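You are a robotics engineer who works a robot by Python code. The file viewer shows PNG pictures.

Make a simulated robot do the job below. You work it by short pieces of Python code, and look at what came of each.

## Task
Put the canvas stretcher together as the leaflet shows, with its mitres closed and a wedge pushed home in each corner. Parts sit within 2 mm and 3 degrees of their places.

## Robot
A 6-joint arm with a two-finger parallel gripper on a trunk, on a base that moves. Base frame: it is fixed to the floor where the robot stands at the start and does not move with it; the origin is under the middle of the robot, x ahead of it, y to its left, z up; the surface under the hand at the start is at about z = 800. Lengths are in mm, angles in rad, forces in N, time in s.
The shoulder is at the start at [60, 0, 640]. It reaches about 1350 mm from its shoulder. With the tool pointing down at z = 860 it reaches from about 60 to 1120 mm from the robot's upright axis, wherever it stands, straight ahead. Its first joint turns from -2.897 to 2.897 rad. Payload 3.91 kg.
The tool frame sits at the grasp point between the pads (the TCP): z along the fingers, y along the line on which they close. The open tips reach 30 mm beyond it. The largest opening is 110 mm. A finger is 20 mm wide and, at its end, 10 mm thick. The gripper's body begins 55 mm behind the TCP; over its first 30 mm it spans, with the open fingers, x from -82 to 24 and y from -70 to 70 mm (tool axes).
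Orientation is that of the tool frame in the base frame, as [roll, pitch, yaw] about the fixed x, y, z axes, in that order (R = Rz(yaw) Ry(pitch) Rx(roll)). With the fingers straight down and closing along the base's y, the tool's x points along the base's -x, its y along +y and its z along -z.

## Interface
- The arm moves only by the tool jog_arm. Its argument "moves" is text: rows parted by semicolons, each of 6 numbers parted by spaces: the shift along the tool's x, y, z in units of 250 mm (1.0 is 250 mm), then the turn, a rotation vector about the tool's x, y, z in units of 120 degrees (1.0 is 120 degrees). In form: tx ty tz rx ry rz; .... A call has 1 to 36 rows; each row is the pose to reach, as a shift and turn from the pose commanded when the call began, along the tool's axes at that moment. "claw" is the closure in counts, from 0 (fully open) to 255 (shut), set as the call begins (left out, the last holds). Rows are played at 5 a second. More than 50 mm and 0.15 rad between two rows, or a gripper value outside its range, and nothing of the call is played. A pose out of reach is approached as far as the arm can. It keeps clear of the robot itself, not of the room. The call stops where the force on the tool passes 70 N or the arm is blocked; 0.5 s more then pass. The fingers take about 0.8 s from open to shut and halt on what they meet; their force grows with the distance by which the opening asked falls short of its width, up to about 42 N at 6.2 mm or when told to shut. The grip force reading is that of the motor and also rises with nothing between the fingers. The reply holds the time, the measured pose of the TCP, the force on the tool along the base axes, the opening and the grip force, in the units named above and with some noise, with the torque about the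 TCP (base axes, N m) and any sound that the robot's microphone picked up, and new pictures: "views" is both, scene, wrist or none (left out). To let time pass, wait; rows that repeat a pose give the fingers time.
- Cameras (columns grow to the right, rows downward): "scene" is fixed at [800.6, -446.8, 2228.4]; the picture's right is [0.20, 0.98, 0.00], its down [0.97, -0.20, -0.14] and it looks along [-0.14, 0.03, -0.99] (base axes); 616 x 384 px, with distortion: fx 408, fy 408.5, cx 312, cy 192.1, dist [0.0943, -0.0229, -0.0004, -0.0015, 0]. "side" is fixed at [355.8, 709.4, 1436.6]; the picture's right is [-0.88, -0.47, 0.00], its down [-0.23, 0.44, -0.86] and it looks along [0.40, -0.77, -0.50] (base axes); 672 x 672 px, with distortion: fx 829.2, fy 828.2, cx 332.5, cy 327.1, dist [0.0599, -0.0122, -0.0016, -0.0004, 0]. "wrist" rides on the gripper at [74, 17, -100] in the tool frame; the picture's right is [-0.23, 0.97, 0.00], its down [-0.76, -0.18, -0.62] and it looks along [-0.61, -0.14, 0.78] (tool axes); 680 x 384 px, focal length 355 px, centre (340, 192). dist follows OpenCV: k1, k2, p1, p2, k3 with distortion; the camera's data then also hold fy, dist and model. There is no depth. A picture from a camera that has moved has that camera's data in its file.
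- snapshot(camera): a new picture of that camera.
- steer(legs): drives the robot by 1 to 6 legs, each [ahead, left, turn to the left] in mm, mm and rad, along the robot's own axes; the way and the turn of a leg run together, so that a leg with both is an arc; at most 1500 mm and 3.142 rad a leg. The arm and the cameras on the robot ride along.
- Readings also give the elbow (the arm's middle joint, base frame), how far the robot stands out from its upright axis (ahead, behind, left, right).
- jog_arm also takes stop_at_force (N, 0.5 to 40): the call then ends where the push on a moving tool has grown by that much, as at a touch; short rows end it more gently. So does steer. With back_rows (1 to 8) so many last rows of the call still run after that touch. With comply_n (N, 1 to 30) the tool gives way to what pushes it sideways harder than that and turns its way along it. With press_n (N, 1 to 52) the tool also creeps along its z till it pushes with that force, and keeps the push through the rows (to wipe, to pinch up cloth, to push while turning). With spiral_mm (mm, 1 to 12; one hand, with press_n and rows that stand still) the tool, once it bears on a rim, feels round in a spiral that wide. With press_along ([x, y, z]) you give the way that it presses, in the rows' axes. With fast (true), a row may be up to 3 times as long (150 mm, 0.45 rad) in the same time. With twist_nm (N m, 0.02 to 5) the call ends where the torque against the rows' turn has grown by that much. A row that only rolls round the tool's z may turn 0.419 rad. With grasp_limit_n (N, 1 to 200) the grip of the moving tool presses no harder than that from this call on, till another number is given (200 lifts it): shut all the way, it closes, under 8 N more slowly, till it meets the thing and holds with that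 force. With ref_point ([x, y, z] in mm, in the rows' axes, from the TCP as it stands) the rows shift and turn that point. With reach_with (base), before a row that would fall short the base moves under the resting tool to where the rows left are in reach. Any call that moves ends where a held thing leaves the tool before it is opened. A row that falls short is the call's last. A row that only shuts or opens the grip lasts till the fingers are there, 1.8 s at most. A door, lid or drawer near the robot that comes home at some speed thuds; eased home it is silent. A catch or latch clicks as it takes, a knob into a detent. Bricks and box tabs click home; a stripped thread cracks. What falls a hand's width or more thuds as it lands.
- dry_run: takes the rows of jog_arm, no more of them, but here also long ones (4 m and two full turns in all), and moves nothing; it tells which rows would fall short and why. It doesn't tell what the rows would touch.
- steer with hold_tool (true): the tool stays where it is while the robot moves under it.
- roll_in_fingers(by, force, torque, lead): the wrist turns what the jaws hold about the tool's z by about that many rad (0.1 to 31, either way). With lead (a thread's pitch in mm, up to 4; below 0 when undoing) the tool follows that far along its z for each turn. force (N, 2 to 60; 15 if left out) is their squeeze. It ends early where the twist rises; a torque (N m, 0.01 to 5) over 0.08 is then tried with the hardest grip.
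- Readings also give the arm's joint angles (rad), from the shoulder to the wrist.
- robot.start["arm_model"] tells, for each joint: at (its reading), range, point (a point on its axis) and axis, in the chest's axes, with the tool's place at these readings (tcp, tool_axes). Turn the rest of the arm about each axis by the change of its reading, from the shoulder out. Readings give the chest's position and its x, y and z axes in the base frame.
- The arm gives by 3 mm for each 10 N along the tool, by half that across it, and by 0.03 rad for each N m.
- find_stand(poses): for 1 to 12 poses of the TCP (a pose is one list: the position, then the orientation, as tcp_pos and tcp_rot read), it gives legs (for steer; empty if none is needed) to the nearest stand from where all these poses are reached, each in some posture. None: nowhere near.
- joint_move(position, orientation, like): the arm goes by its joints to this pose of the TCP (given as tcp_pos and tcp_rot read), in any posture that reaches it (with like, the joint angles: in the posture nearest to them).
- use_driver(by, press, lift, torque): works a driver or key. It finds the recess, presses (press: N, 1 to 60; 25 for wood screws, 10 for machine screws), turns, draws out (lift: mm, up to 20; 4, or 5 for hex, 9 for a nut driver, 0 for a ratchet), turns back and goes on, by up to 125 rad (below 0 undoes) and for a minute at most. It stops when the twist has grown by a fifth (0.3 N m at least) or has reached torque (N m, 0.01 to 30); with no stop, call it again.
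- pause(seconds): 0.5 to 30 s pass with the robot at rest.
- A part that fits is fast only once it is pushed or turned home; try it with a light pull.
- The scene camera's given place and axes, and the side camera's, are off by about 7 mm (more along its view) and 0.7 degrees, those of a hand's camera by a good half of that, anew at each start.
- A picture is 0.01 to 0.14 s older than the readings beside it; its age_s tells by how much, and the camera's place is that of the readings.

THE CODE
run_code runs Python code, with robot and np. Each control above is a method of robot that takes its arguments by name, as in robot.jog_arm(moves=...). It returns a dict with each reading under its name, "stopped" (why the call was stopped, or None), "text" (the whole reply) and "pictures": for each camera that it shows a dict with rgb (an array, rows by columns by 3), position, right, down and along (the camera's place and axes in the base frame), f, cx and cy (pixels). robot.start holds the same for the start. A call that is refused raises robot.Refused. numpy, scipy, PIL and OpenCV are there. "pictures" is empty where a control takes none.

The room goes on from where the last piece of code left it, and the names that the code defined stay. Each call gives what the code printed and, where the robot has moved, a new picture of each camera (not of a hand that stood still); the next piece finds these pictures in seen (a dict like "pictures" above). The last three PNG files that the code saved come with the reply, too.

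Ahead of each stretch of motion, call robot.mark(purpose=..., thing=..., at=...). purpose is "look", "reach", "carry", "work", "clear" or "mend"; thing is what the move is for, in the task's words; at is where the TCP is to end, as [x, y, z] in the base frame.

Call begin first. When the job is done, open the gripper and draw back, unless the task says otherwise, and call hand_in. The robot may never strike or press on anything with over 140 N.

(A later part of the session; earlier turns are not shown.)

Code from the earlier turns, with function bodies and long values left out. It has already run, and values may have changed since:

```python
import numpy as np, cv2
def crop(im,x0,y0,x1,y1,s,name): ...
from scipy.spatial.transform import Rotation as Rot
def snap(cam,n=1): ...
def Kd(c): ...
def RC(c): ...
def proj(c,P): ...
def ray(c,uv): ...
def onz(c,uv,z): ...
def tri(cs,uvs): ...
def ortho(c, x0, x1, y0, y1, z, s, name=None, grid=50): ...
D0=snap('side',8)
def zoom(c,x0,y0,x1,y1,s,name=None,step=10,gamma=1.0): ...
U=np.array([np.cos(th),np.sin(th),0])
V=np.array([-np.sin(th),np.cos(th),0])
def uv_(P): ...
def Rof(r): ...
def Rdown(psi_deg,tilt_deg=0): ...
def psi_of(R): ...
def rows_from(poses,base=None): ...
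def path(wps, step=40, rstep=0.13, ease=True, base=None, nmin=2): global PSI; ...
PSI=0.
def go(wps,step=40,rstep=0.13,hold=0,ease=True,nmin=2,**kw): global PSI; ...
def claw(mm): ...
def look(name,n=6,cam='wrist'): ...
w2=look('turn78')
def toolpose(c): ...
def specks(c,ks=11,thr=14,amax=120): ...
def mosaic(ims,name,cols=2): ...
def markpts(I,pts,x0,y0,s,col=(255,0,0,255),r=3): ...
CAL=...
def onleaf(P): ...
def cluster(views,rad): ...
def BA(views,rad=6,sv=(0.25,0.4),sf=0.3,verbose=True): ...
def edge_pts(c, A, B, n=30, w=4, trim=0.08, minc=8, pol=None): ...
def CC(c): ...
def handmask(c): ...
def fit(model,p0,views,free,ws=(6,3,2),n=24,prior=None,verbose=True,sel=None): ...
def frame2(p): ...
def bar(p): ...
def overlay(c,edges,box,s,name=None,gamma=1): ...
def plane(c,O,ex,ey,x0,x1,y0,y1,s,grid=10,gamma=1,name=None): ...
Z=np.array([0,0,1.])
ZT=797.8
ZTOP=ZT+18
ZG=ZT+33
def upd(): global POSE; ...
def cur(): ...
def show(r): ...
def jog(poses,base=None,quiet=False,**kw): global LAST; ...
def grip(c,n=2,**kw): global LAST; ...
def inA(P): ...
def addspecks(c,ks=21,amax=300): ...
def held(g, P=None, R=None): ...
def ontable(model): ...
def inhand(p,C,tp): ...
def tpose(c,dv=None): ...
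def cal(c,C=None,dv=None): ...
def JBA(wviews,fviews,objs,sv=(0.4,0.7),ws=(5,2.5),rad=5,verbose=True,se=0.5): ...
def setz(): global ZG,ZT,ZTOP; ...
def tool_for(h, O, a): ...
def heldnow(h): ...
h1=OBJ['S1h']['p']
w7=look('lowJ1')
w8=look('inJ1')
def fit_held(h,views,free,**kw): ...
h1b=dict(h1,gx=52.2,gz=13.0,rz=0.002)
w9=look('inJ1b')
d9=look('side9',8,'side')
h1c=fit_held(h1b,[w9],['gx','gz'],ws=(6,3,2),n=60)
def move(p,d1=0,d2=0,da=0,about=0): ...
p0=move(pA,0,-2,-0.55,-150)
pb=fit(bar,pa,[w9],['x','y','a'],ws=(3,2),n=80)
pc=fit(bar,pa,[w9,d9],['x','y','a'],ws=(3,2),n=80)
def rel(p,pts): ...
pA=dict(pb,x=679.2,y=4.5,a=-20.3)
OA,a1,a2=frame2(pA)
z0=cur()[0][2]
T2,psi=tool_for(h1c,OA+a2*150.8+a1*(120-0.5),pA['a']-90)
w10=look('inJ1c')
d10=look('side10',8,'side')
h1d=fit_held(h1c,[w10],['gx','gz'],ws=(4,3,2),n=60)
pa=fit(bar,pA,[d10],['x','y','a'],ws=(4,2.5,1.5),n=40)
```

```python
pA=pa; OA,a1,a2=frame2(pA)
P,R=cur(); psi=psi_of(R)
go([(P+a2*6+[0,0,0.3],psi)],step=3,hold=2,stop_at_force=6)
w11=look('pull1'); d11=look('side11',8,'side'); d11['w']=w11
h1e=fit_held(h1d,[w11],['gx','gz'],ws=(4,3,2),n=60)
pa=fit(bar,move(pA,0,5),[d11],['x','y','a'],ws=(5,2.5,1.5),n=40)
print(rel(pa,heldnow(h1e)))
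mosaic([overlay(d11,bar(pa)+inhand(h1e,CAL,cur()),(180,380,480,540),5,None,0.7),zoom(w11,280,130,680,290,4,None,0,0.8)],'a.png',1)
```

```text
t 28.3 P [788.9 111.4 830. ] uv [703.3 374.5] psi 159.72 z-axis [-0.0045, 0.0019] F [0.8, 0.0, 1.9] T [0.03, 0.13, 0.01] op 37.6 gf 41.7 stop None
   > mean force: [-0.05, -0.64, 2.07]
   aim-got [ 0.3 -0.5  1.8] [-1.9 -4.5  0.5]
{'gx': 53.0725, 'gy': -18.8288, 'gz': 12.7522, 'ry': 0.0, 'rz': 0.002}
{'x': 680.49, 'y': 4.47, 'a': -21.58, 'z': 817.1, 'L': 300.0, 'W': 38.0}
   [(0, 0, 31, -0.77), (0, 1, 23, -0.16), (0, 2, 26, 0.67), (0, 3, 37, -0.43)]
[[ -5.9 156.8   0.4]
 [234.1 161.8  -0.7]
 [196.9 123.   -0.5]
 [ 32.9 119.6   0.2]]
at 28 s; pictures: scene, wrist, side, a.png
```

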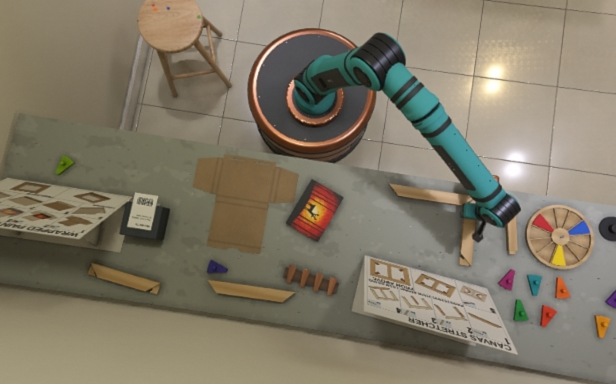

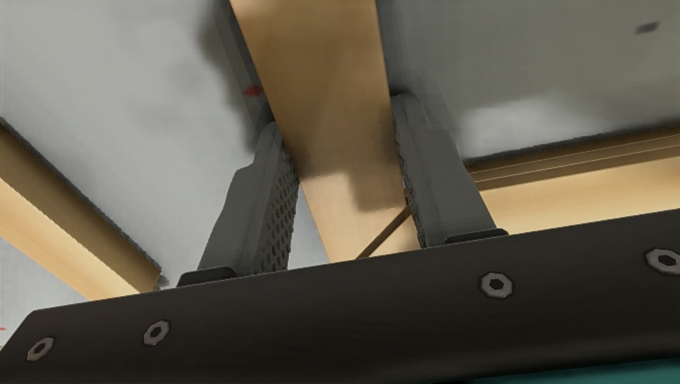

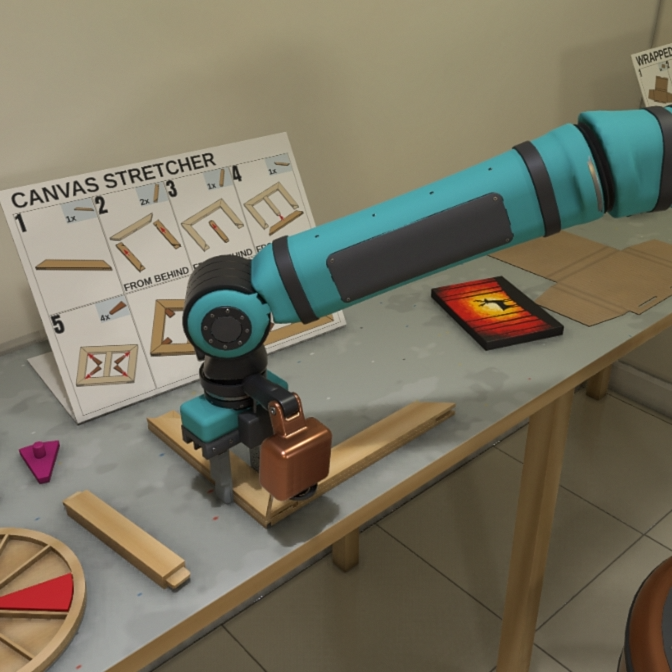

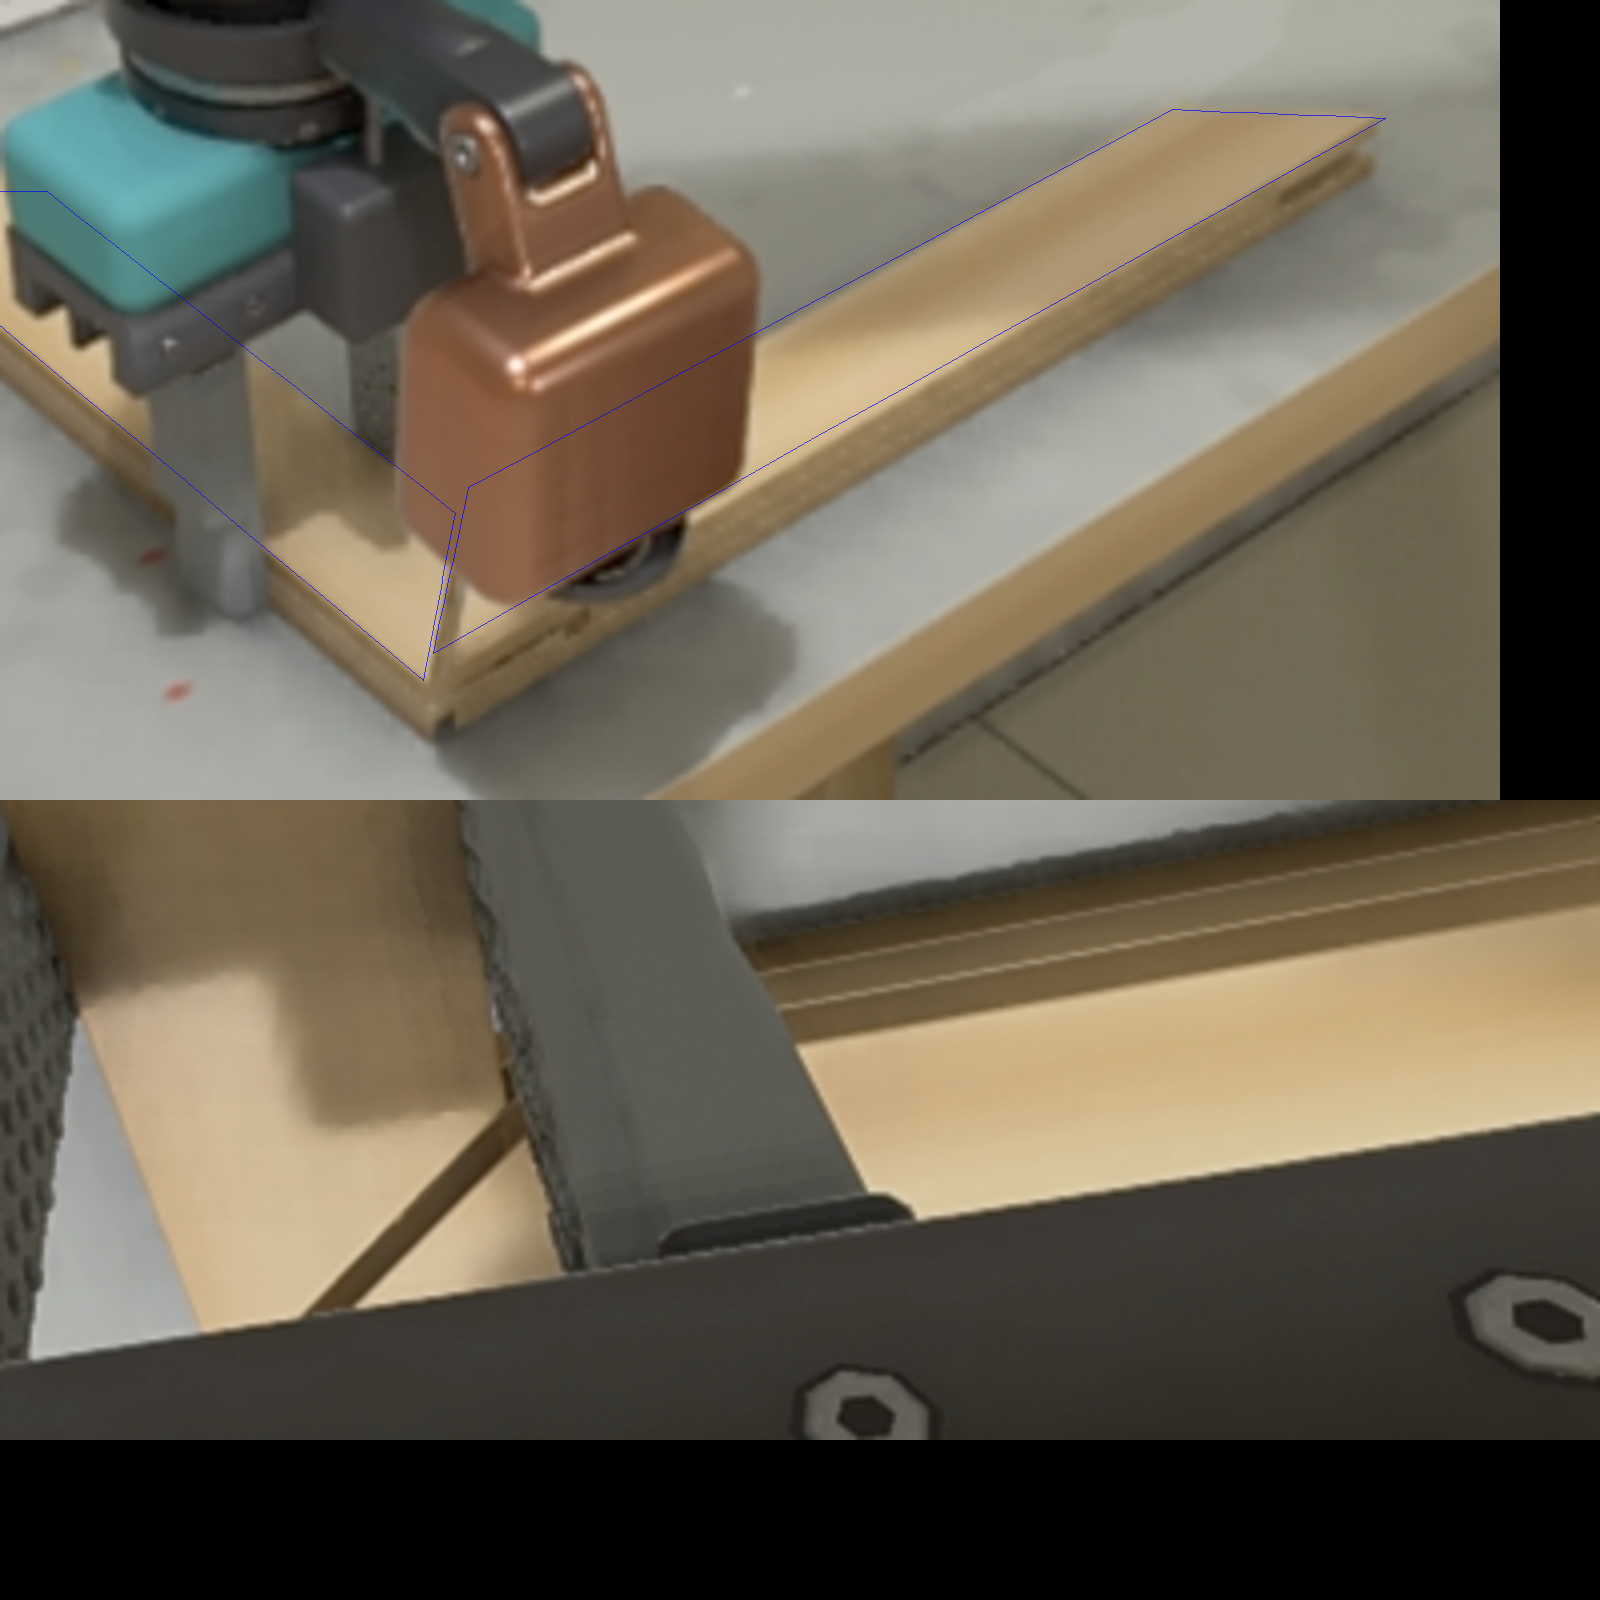

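```python
import itertools
def gradimg(c):
    if 'G' not in c:
        im=cv2.GaussianBlur(np.log(c['rgb'].astype(np.float32)+12),(0,0),0.8)
        c['G']=(cv2.Sobel(im,cv2.CV_32F,1,0,ksize=3)/8,cv2.Sobel(im,cv2.CV_32F,0,1,ksize=3)/8)
    return c['G']
def score(E,c,cc,n=25,cap=0.12,sel=None):
    gx,gy=gradimg(c); t=np.linspace(.08,.92,n)[:,None]
    E=[e for i,e in enumerate(E) if sel is None or i in sel]
    P=np.concatenate([A+(B-A)*t for A,B in E]); D=np.concatenate([np.tile(B-A,(n,1)) for A,B in E])
    a=proj(cc,np.stack([P,P+D*1e-3])); d=a[1]-a[0]; d/=np.linalg.norm(d,axis=1,keepdims=True)+1e-12; q=a[0].astype(np.float32)
    sx=cv2.remap(gx,q[None,:,0].copy(),q[None,:,1].copy(),cv2.INTER_LINEAR)[0]; sy=cv2.remap(gy,q[None,:,0].copy(),q[None,:,1].copy(),cv2.INTER_LINEAR)[0]
    g=np.linalg.norm(-sx*d[:,1:2]+sy*d[:,0:1],axis=1)
    if c['cam']=='wrist': g=g*(cv2.remap(handmask(cc),q[None,:,0].copy(),q[None,:,1].copy(),cv2.INTER_NEAREST)[0]==0)
    return np.tanh(g/cap).sum()
def search(model,p,views,r=4,ra=1.5,st=0.8,sa=0.3,sel=None):
    cs=[CC(c) for c in views]; best=(-1,None)
    for d1,d2,da in itertools.product(np.arange(-r,r+.01,st),np.arange(-r,r+.01,st),np.arange(-ra,ra+.01,sa)):
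        q=move(p,d1,d2,da); E=model(q); s=sum(score(E,c,cc,sel=sel) for c,cc in zip(views,cs))
        if s>best[0]: best=(s,q)
    return best[1]
pa=fit(bar,search(bar,pA,[d11],2.4,0.9),[d11],['x','y','a'],ws=(2,1.5),n=40)
pb=fit(bar,pa,[w11],['x','y','a'],ws=(4,2),n=80)
print(rel(pa,heldnow(h1e))); print(rel(pb,heldnow(h1e)))
for v in (w9,w10,w11): addspecks(v,31,600)
overlay(w11,bar(pb)+inhand(h1e,CAL,cur()),(280,130,680,290),4,'a.png',0.8)
```

```text
{'x': 678.18, 'y': 4.59, 'a': -20.19, 'z': 817.1, 'L': 300.0, 'W': 38.0}
   [(0, 0, 37, -0.18), (0, 1, 18, -0.04), (0, 2, 27, -0.15), (0, 3, 38, -0.07)]
{'x': 679.32, 'y': 4.36, 'a': -20.16, 'z': 817.1, 'L': 300.0, 'W': 38.0}
   [(0, 1, 44, -0.01), (0, 2, 27, -0.01)]
[[  0.1 157.6   0.4]
 [240.1 156.8  -0.7]
 [202.  118.9  -0.5]
 [ 38.  119.5   0.2]]
[[ -0.9 157.4   0.4]
 [239.1 156.4  -0.7]
 [200.9 118.6  -0.5]
 [ 36.9 119.3   0.2]]
inJ1b [823.3  66.4] [385.5  22.   14.1] off [ 33.2 -51. ]
inJ1b [821.9  67. ] [386.   27.   14.8] off [ 31.8 -50.4]
inJ1b [814.8  70.2] [388.   51.   14.3] off [ 24.6 -47.2]
inJ1b [765.3   6.2] [615.1  66.5  76.7] off [ 0.8 -0.8]
inJ1b [725.9  -1.2] [650.  137.5  14.2] off [-38.6  -8.2]
inJ1b [723.9  -4.6] [659.9 136.9  15.3] off [-40.5 -11.6]
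inJ1b [728.6   8.5] [622.5 144.3  15.4] off [-35.9   1.5]
inJ1b [727.8   6.6] [628.  143.5  14.8] off [-36.7  -0.4]
inJ1b [755.2  59.2] [480.  157.5  15.9] off [-9.3 52.2]
inJ1c [764.7   6.2] [626.5  32.8  73.8] off [ 0.2 -0.7]
inJ1c [755.8  59. ] [482.5 129.5  15.8] off [-8.6 52. ]
inJ1c [753.   61.6] [478.5 138.   14.4] off [-11.5  54.7]
pull1 [765.5   7.1] [647.6  27.4  75.7] off [1.  0.2]
pull1 [813.2  78.7] [386.   25.5  14.3] off [ 23.1 -38.7]
pull1 [806.2  81.8] [388.   49.5  14.5] off [ 16.1 -35.6]
pull1 [741.6  39.3] [561.  129.5  14.7] off [-22.9  32.3]
at 28 s; pictures: a.png
```

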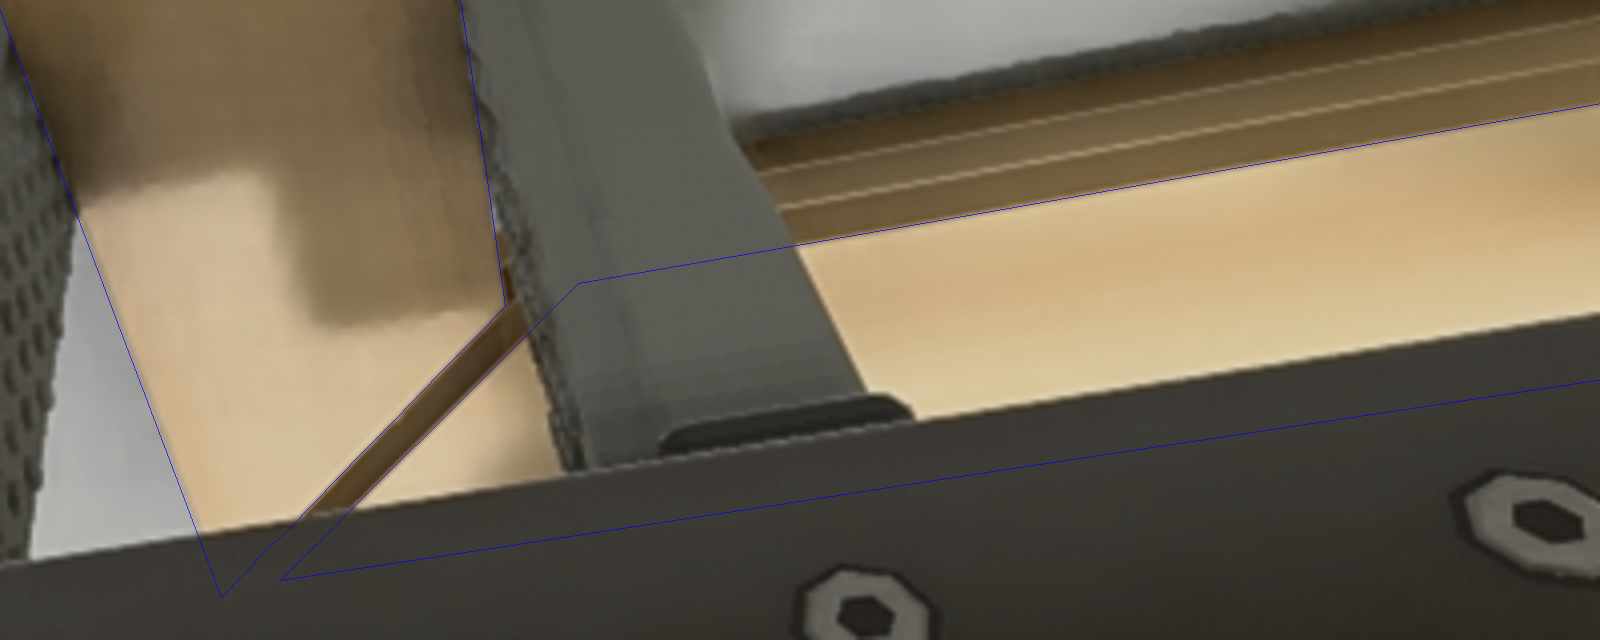

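```python
def nudge(pts,step=3,hold=2,**kw):
    # pts: list of (shift, dpsi) from the present pose, straight pieces, no tilt correction
    P,R=cur(); poses=[]; a=np.zeros(3); b=0.
    for d,dp in pts:
        d=np.asarray(d,float); n=max(1,int(np.ceil(max(np.linalg.norm(d-a)/step,abs(dp-b)/6))))
        for k in range(1,n+1):
            poses.append((P+a+(d-a)*k/n,Rot.from_euler('z',b+(dp-b)*k/n,degrees=True).as_matrix()@R))
        a,b=d,dp
    global PSI; PSI+=b
    return jog(poses+[poses[-1]]*hold,**kw)
pA=pb; OA,a1,a2=frame2(pA)
nudge([(a1*1.5-a2*7.8+Z*0.3,0.2),(-a1*1.0-a2*9.5+Z*0.3,0.2)],step=3,stop_at_force=8)
w12=look('home1'); d12=look('side12',8,'side'); d12['w']=w12
pa=fit(bar,search(bar,pA,[d12],3.2,0.9),[d12],['x','y','a'],ws=(2,1.5),n=40)
print(rel(pa,heldnow(h1e)))
mosaic([overlay(d12,bar(pa)+inhand(h1e,CAL,cur()),(180,380,480,540),5,None,0.7),zoom(w12,280,130,680,290,4,None,0,0.8)],'a.png',1)
```

```text
t 29.9 P [786.6 103.9 831.6] uv [703.7 366.7] psi 160.06 z-axis [-0.0009, 0.0012] F [1.3, -1.7, 2.1] T [0.14, 0.15, -0.05] op 37.6 gf 42.0 stop None
   > mean force: [1.53, -0.22, 2.2]
   aim-got [-1.9 -1.1 -1.3] [ 0.7  3.5 -2.4]
{'x': 677.43, 'y': 3.85, 'a': -19.92, 'z': 817.1, 'L': 300.0, 'W': 38.0}
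   [(0, 0, 36, -0.2), (0, 1, 14, -0.12), (0, 2, 25, -0.16), (0, 3, 39, -0.1)]
[[  1.7 150.4   1.9]
 [241.7 149.8   1.5]
 [203.6 111.9   1.6]
 [ 39.6 112.3   1.8]]
at 30 s; pictures: scene, wrist, side, a.png
```

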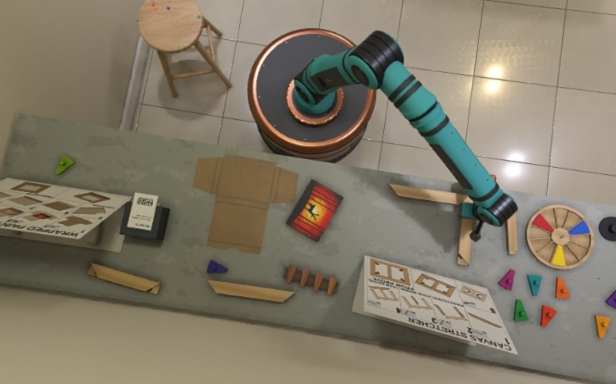

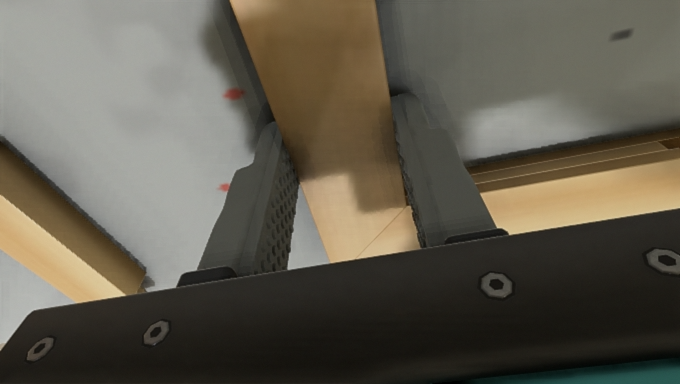

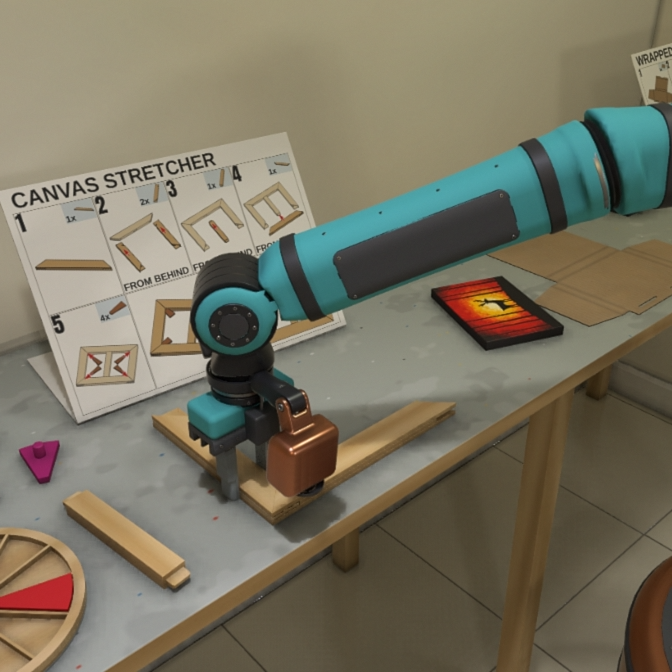

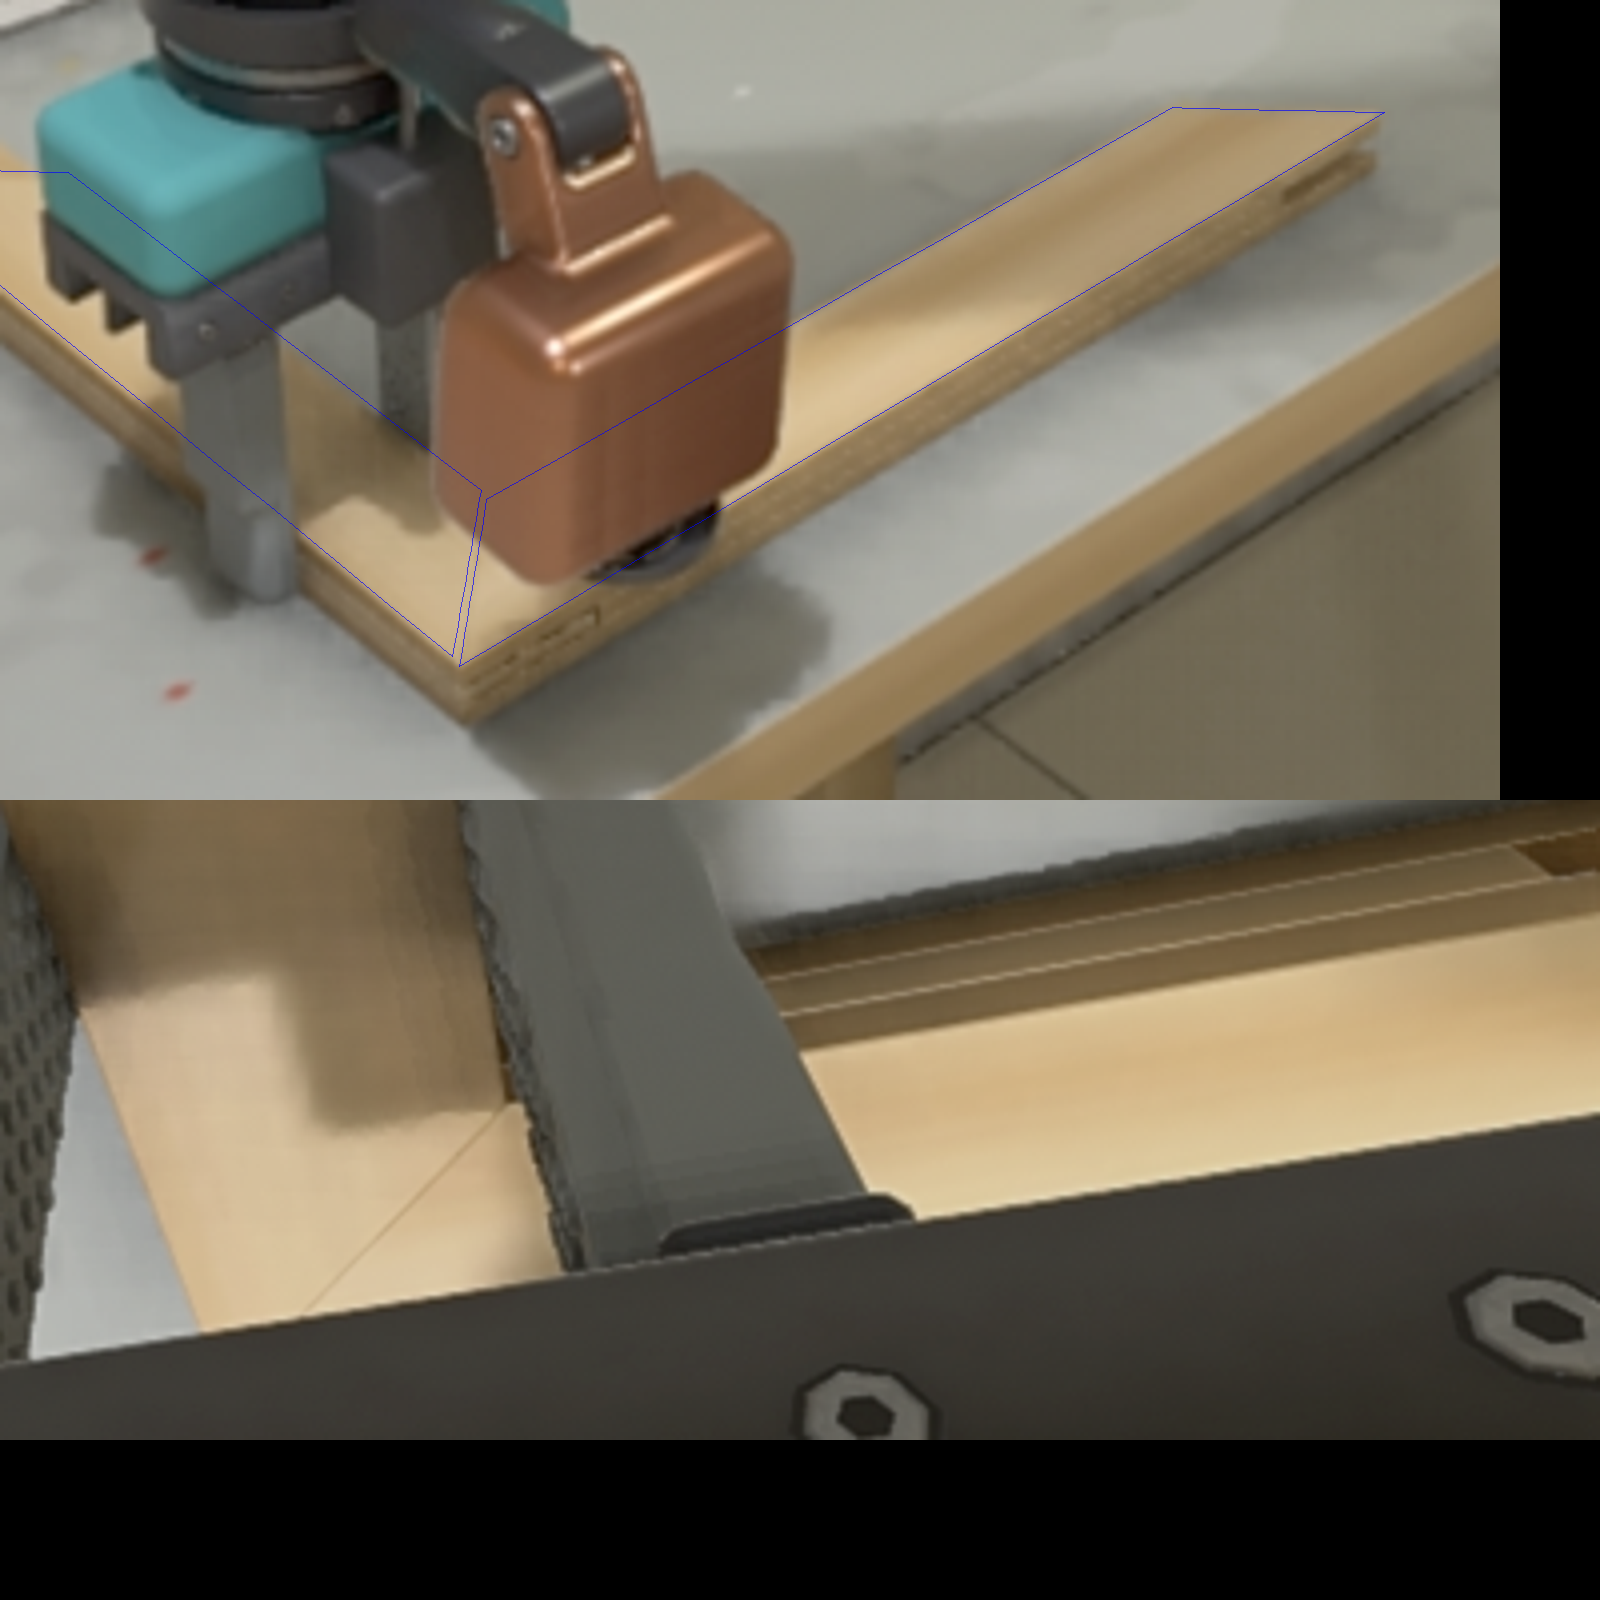

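```python
pA=pa; OA,a1,a2=frame2(pA)
nudge([(-a1*6-a2*0.7+Z*0.3,0)],step=3,stop_at_force=8)
w13=look('push1'); d13=look('side13',8,'side'); d13['w']=w13
pa=fit(bar,search(bar,move(pA,-4),[d13],3.2,2.1),[d13],['x','y','a'],ws=(2,1.5),n=40)
print(rel(pa,heldnow(h1e)))
mosaic([overlay(d13,bar(pa)+inhand(h1e,CAL,cur()),(180,380,480,540),5,None,0.7),zoom(w13,280,130,680,290,4,None,0,0.8)],'a.png',1)
def blob(c,uv,r=12):
    x,y=int(uv[0]),int(uv[1]); x0,y0=max(0,x-2*r),max(0,y-r); p=c['rgb'][y0:y+r+1,x0:x+2*r+1].astype(float)
    bg=np.median(p.reshape(-1,3),0); d=np.linalg.norm(p-bg,axis=2); w=np.clip(d-0.5*d.max(),0,None); yy,xx=np.mgrid[:p.shape[0],:p.shape[1]]
    return np.array([(w*xx).sum()/w.sum()+x0,(w*yy).sum()/w.sum()+y0])
K0=CAL['specks'][np.argmin(np.linalg.norm(CAL['specks'][:,:2]-[764.5,7],axis=1))]
for v in (w7,w8,w9,w10,w11,w12,w13):
    cc=CC(v); q=proj(cc,K0); 
    if q[1]<3: continue
    b=blob(v,q); e=onz(cc,b,ZT)[0]-K0; P,R=toolpose(v)
    # pose if the bar is on the table (z known)
    z=ZTOP+12.8; e2_=onz(cc,b,ZT+(P[2]-z))[0]-K0
    print(v['name'],'read',P,'speck off',e[:2],'| if z=%.1f true xy'%z,(P-e2_)[:2])
```

```text
t 31.1 P [780.4 105.7 830.7] uv [697.2 366.2] psi 160.12 z-axis [-0.0018, 0.0014] F [1.5, 0.8, 2.7] T [0.09, 0.17, -0.05] op 37.6 gf 42.0 stop None
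   > mean force: [1.5, -0.08, 3.31]
   aim-got [ 0.4 -0.4  1.2] [-0.2 -0.9 -1.1]
{'x': 673.96, 'y': 2.69, 'a': -18.94, 'z': 817.1, 'L': 300.0, 'W': 38.0}
   [(0, 0, 37, -0.37), (0, 1, 24, -0.09), (0, 2, 24, -0.03), (0, 3, 39, -0.16)]
[[  0.6 152.1   1. ]
 [240.6 147.7   0.5]
 [201.9 110.4   0.5]
 [ 37.9 113.4   0.9]]
lowJ1 read [841.7  82.3 830.4] speck off [ 1.3 -0.4] | if z=829.9 true xy [839.8  82.5]
inJ1 read [814.2  96.8 831.6] speck off [-0.1  0.4] | if z=829.9 true xy [812.8  95.6]
inJ1b read [798.4  99.7 830.7] speck off [ 0.8 -0.8] | if z=829.9 true xy [797.1 100.2]
inJ1c read [787.2 105.3 831.5] speck off [ 0.2 -0.8] | if z=829.9 true xy [785.9 105.3]
pull1 read [788.9 111.4 830. ] speck off [1.  0.1] | if z=829.9 true xy [787.9 111.3]
home1 read [786.6 103.9 831.6] speck off [ 0.6 -0.9] | if z=829.9 true xy [785. 104.]
push1 read [780.4 105.7 830.7] speck off [1.1 1.1] | if z=829.9 true xy [778.8 104.2]
at 31 s; pictures: scene, wrist, side, a.png
```

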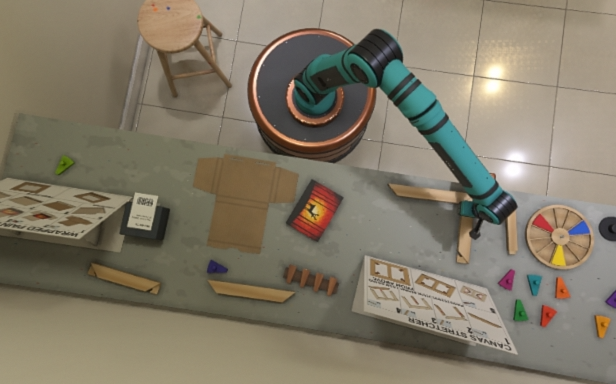

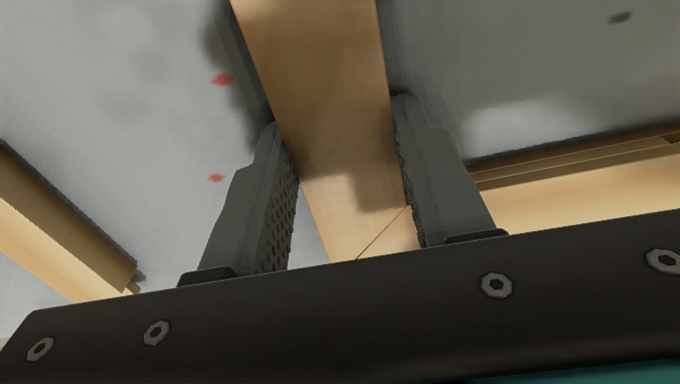

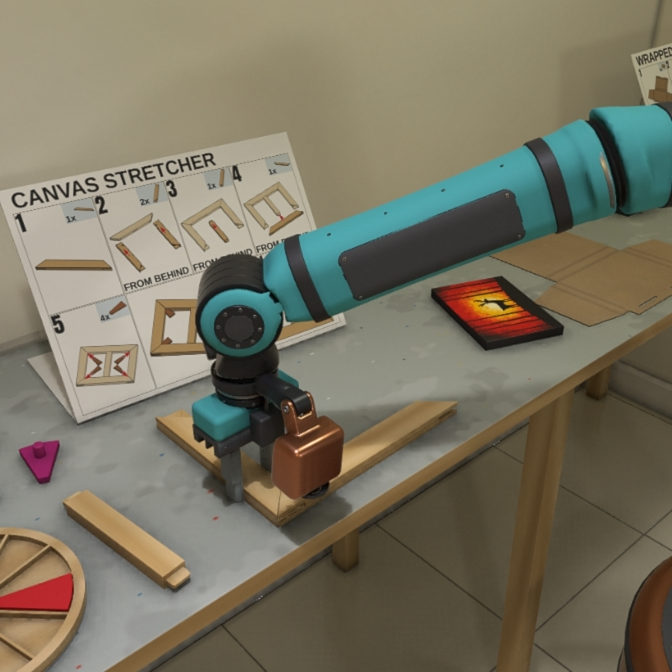

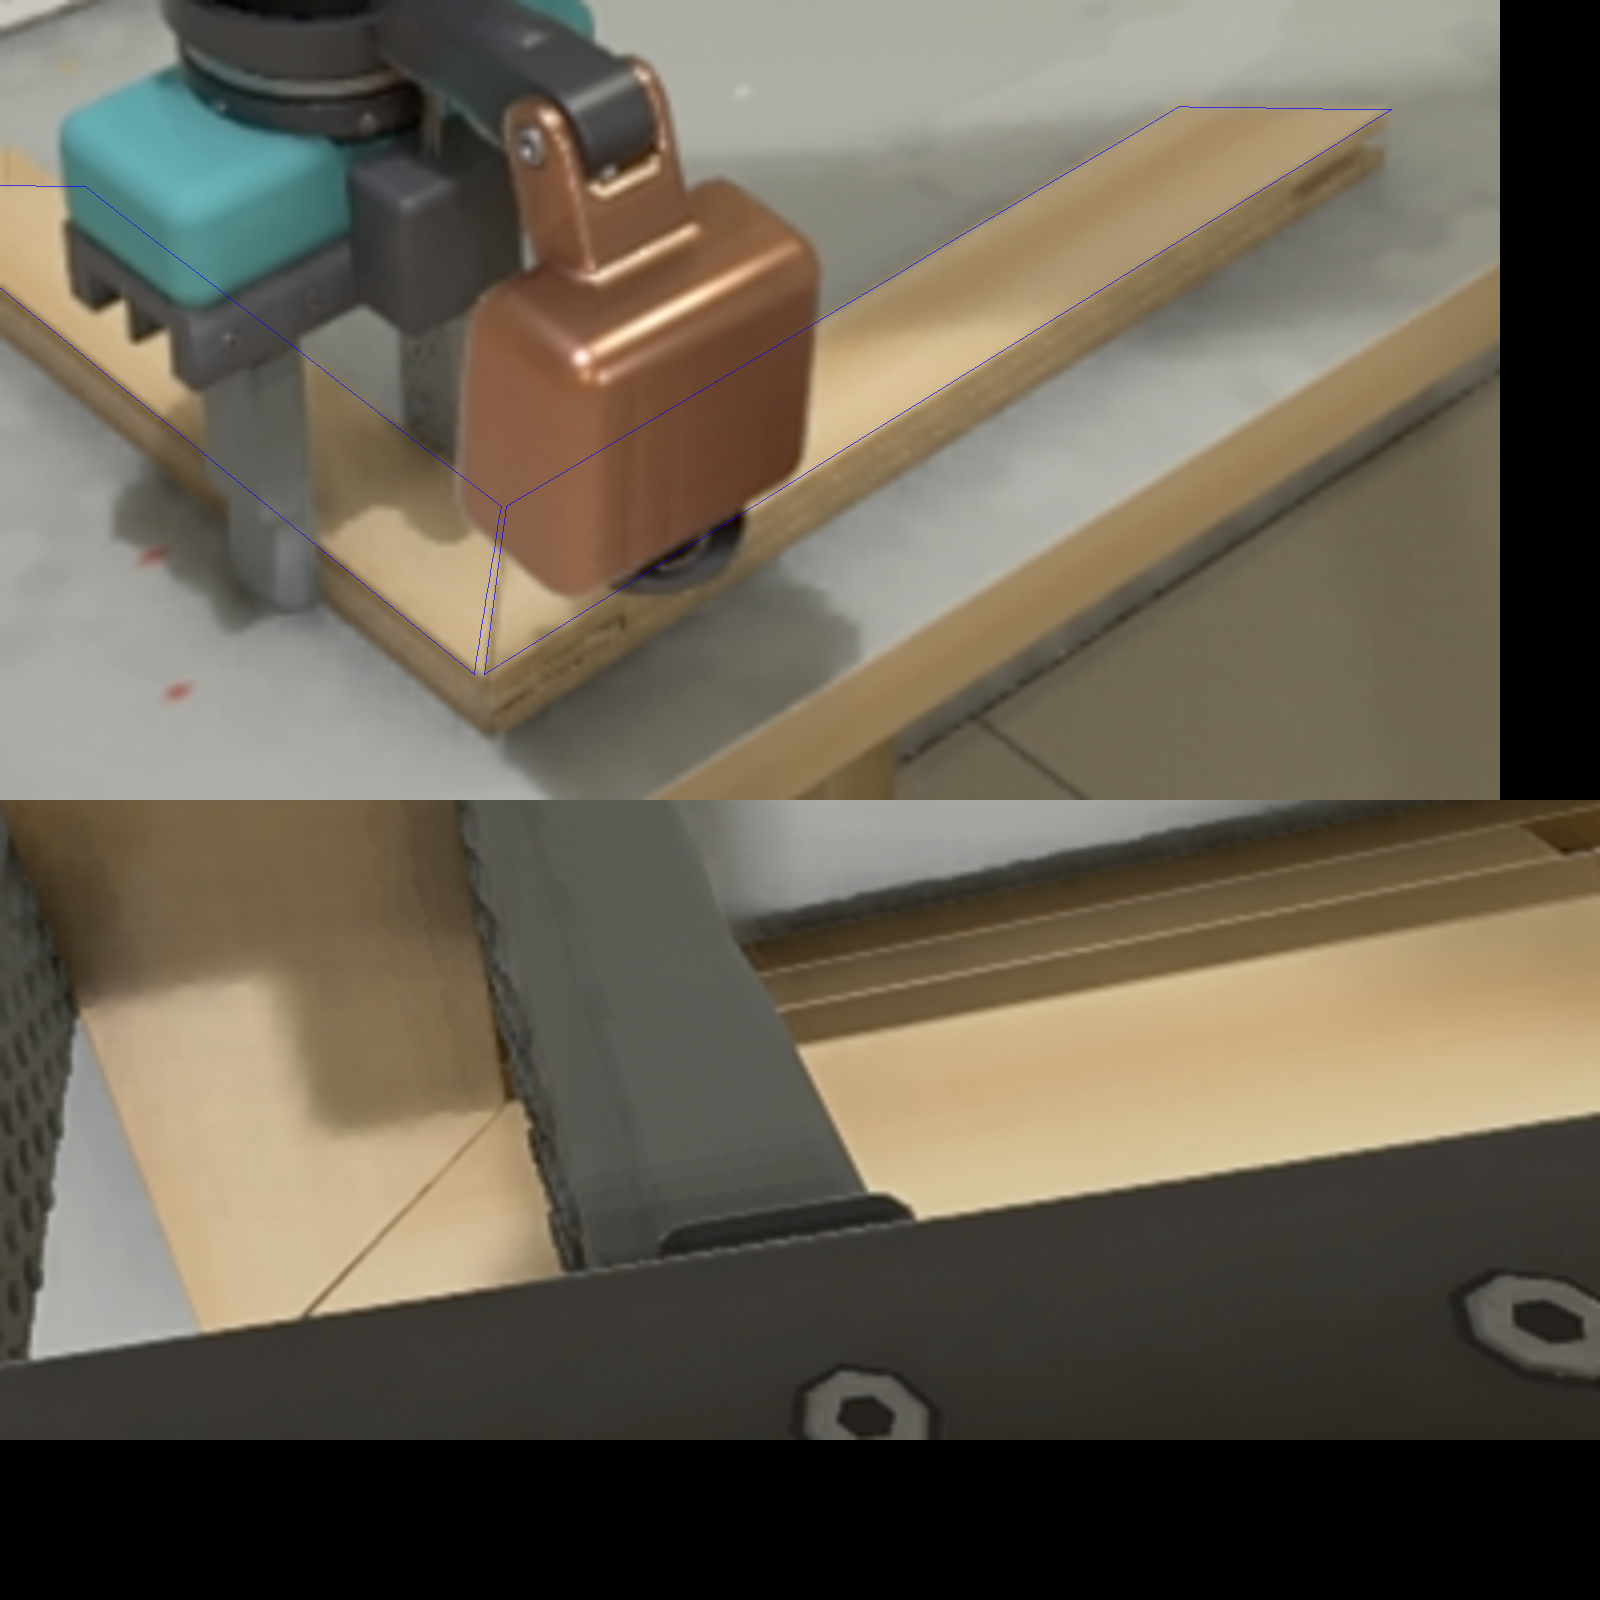

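```python
pA=pa; OA,a1,a2=frame2(pA)
LF=onz(CC(D0),[(344.5,324.5),(78,423.5)],ZT); print('leaflet foot uv',[uv_(p) for p in LF])
print('edge',[uv_(p) for p in onz(CC(w2),[(498,140),(477,238)],ZT)])
Ot=U*614+V*258; pT=dict(pA,x=Ot[0],y=Ot[1],a=-21.5); OT,t1,t2=frame2(pT)
T,psi=tool_for(h1e,OT+t2*150+t1*120,pT['a']-90); P,R=cur(); d=T-P; d[2]=0.6; print(d@a1,d@a2,psi-psi_of(R))
robot.mark(purpose='carry',thing='short bar',at=(P+d).tolist())
nudge([(a2*8+Z*0.6,-0.5),(d,psi-psi_of(R))],step=6,stop_at_force=10)
w14=look('s1placed'); d14=look('side14',8,'side'); d14['w']=w14
h1f=fit_held(h1e,[w14],['gx','gz'],ws=(4,3,2),n=60)
pa=fit(bar,search(bar,pA,[d14],2.4,0.9),[d14],['x','y','a'],ws=(2,1.5),n=40)
print(rel(pT,heldnow(h1f)))
```

```text
leaflet foot uv [array([900.8,  33.3, 799.2]), array([943.9, 451.4, 799.2])]
edge [array([591.7, 108.1, 799.2]), array([591.8, 271.9, 799.2])]
-12.437079560682843 21.284605308230272 -1.5033956000344233
t 33.2 P [776.1 127.3 831.7] uv [685.8 385.1] psi 158.71 z-axis [-0.002, -0.0031] F [-0.2, 0.0, -1.0] T [-0.02, 0.03, 0.02] op 37.6 gf 41.9 stop None
   > mean force: [-0.3, 0.31, -1.37]
   aim-got [-0.6  2.6 -0.4] [ 4.6 -0.2 -1.6]
{'gx': 51.1856, 'gy': -18.8288, 'gz': 14.8276, 'ry': 0.0, 'rz': 0.002}
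{'x': 671.34, 'y': 3.57, 'a': -17.63, 'z': 817.1, 'L': 300.0, 'W': 38.0}
   [(0, 0, 32, -0.13), (0, 2, 31, -0.17), (0, 3, 38, -0.01)]
[[ -0.5 147.7  -0.3]
 [239.5 148.   -0.4]
 [201.6 110.   -0.3]
 [ 37.6 109.7  -0.1]]
at 33 s; pictures: scene, wrist, side
```

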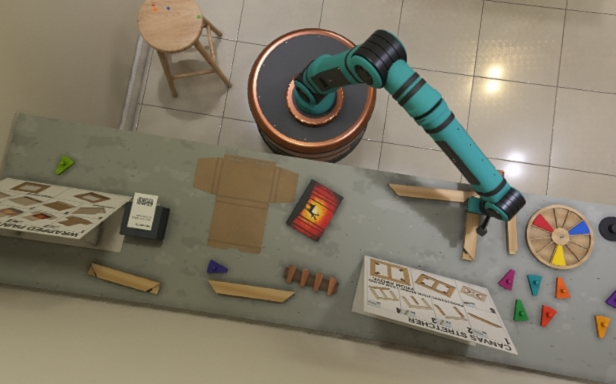

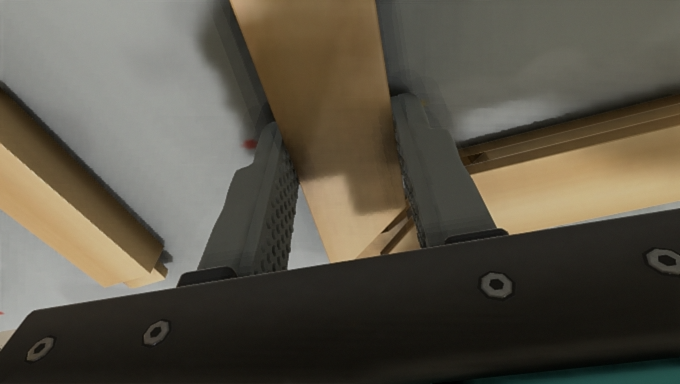

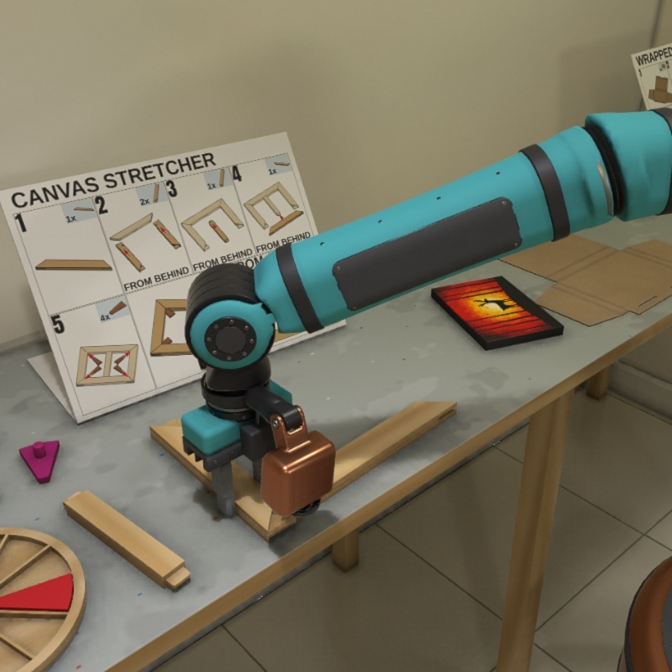

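```python
def go2(wps,pre=0,step=40,rstep=0.14,hold=0,**kw):
    global PSI
    poses,ps=path(wps,step,rstep); poses=[cur()]*pre+poses+[poses[-1]]*hold
    r=jog(poses,**kw); PSI=ps; return r
pA=pa; OA,a1,a2=frame2(pA)
G=OA+a1*19+a2*80; G[2]=ZG+0.5; psiG=pA['a']+90
P,R=cur(); ps0=psi_of(R)
robot.mark(purpose='reach',thing='first long bar',at=G.tolist())
go2([(P+Z*28,ps0),((P+G)/2+Z*45,(ps0+psiG)/2),(G+Z*30,psiG)],pre=1,claw=claw(58))
w15=look('aboveA'); d15=look('side15',8,'side'); d15['w']=w15
```

```text
t 36.9 P [712.5  76.4 861.3] uv [643.4 315.5] psi 72.24 z-axis [0.0028, -0.0065] F [-0.1, 0.1, -0.5] T [-0.02, 0.03, 0.04] op 57.4 gf 0.0 stop None
   aim-got [ 1.1 -2.4  0.9] [6.5 2.8 2.3]
at 37 s; pictures: scene, wrist, side
```

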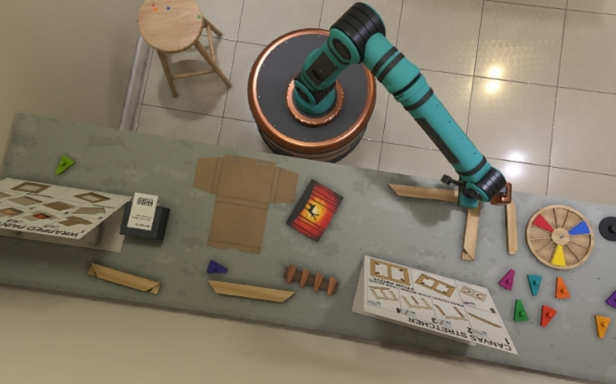

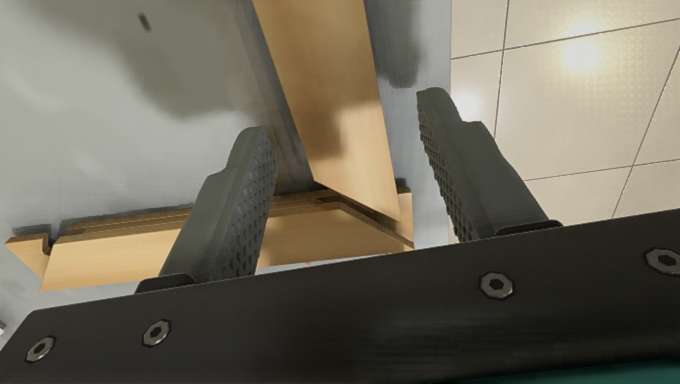

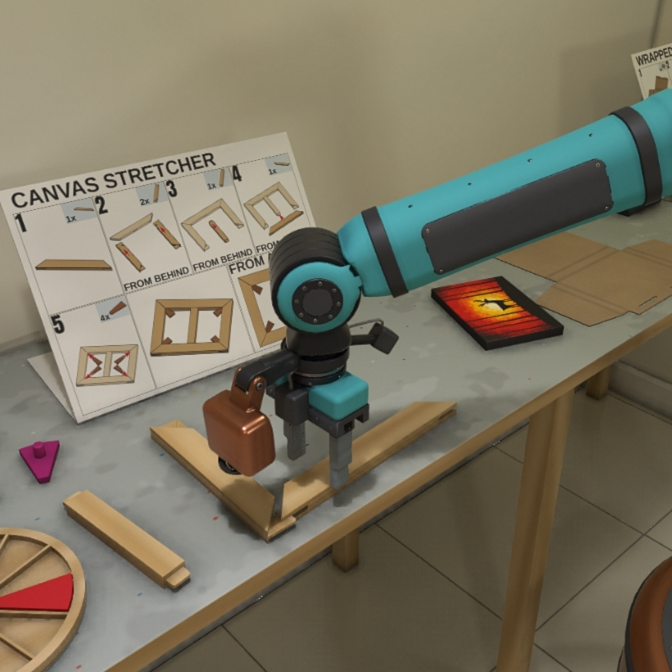

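```python
def from_corners(E,a): return dict(x=E[:2,0].mean(),y=E[:2,1].mean(),z=ZTOP,a=a,L=240,W=38)
O=OT+t2*148+t1*120; pS1=dict(x=O[0],y=O[1],z=ZTOP,a=pT['a']-90,L=240,W=38)
s_side=fit(bar,search(bar,pS1,[d15],3.2,0.9),[d15],['x','y','a'],ws=(2,1.5),n=40)
s_w=fit(bar,search(bar,s_side,[w15],2.4,0.6),[w15],['x','y','a'],ws=(2,1.5),n=60)
a_side=fit(bar,search(bar,pA,[d15],2.4,0.9),[d15],['x','y','a'],ws=(2,1.5),n=40)
a_w=fit(bar,search(bar,a_side,[w15],2.4,0.6),[w15],['x','y','a'],ws=(2,1.5),n=80)
mosaic([overlay(d15,bar(s_side)+bar(a_side),(140,380,480,560),4.5,None,0.8),overlay(w15,bar(s_w)+bar(a_w),(0,100,500,300),3,None,0.8)],'a.png',1)
```

```text
{'x': 829.36, 'y': 127.13, 'z': 817.1, 'a': -111.42, 'L': 240.0, 'W': 38.0}
   [(0, 0, 40, -0.05), (0, 1, 33, -0.06), (0, 2, 16, -0.05), (0, 3, 40, -0.05)]
{'x': 829.4, 'y': 127.15, 'z': 817.1, 'a': -111.94, 'L': 240.0, 'W': 38.0}
   [(0, 0, 19, 0.16), (0, 1, 60, 0.15), (0, 2, 27, -0.37), (0, 3, 53, 0.29)]
{'x': 670.87, 'y': 3.77, 'a': -17.38, 'z': 817.1, 'L': 300.0, 'W': 38.0}
   [(0, 0, 35, -0.17), (0, 1, 40, -0.03), (0, 2, 32, -0.16), (0, 3, 38, -0.04)]
{'x': 671.72, 'y': 3.17, 'a': -17.65, 'z': 817.1, 'L': 300.0, 'W': 38.0}
   [(0, 0, 27, 0.46), (0, 1, 80, -0.0), (0, 2, 26, 0.27)]
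at 37 s; pictures: a.png
```

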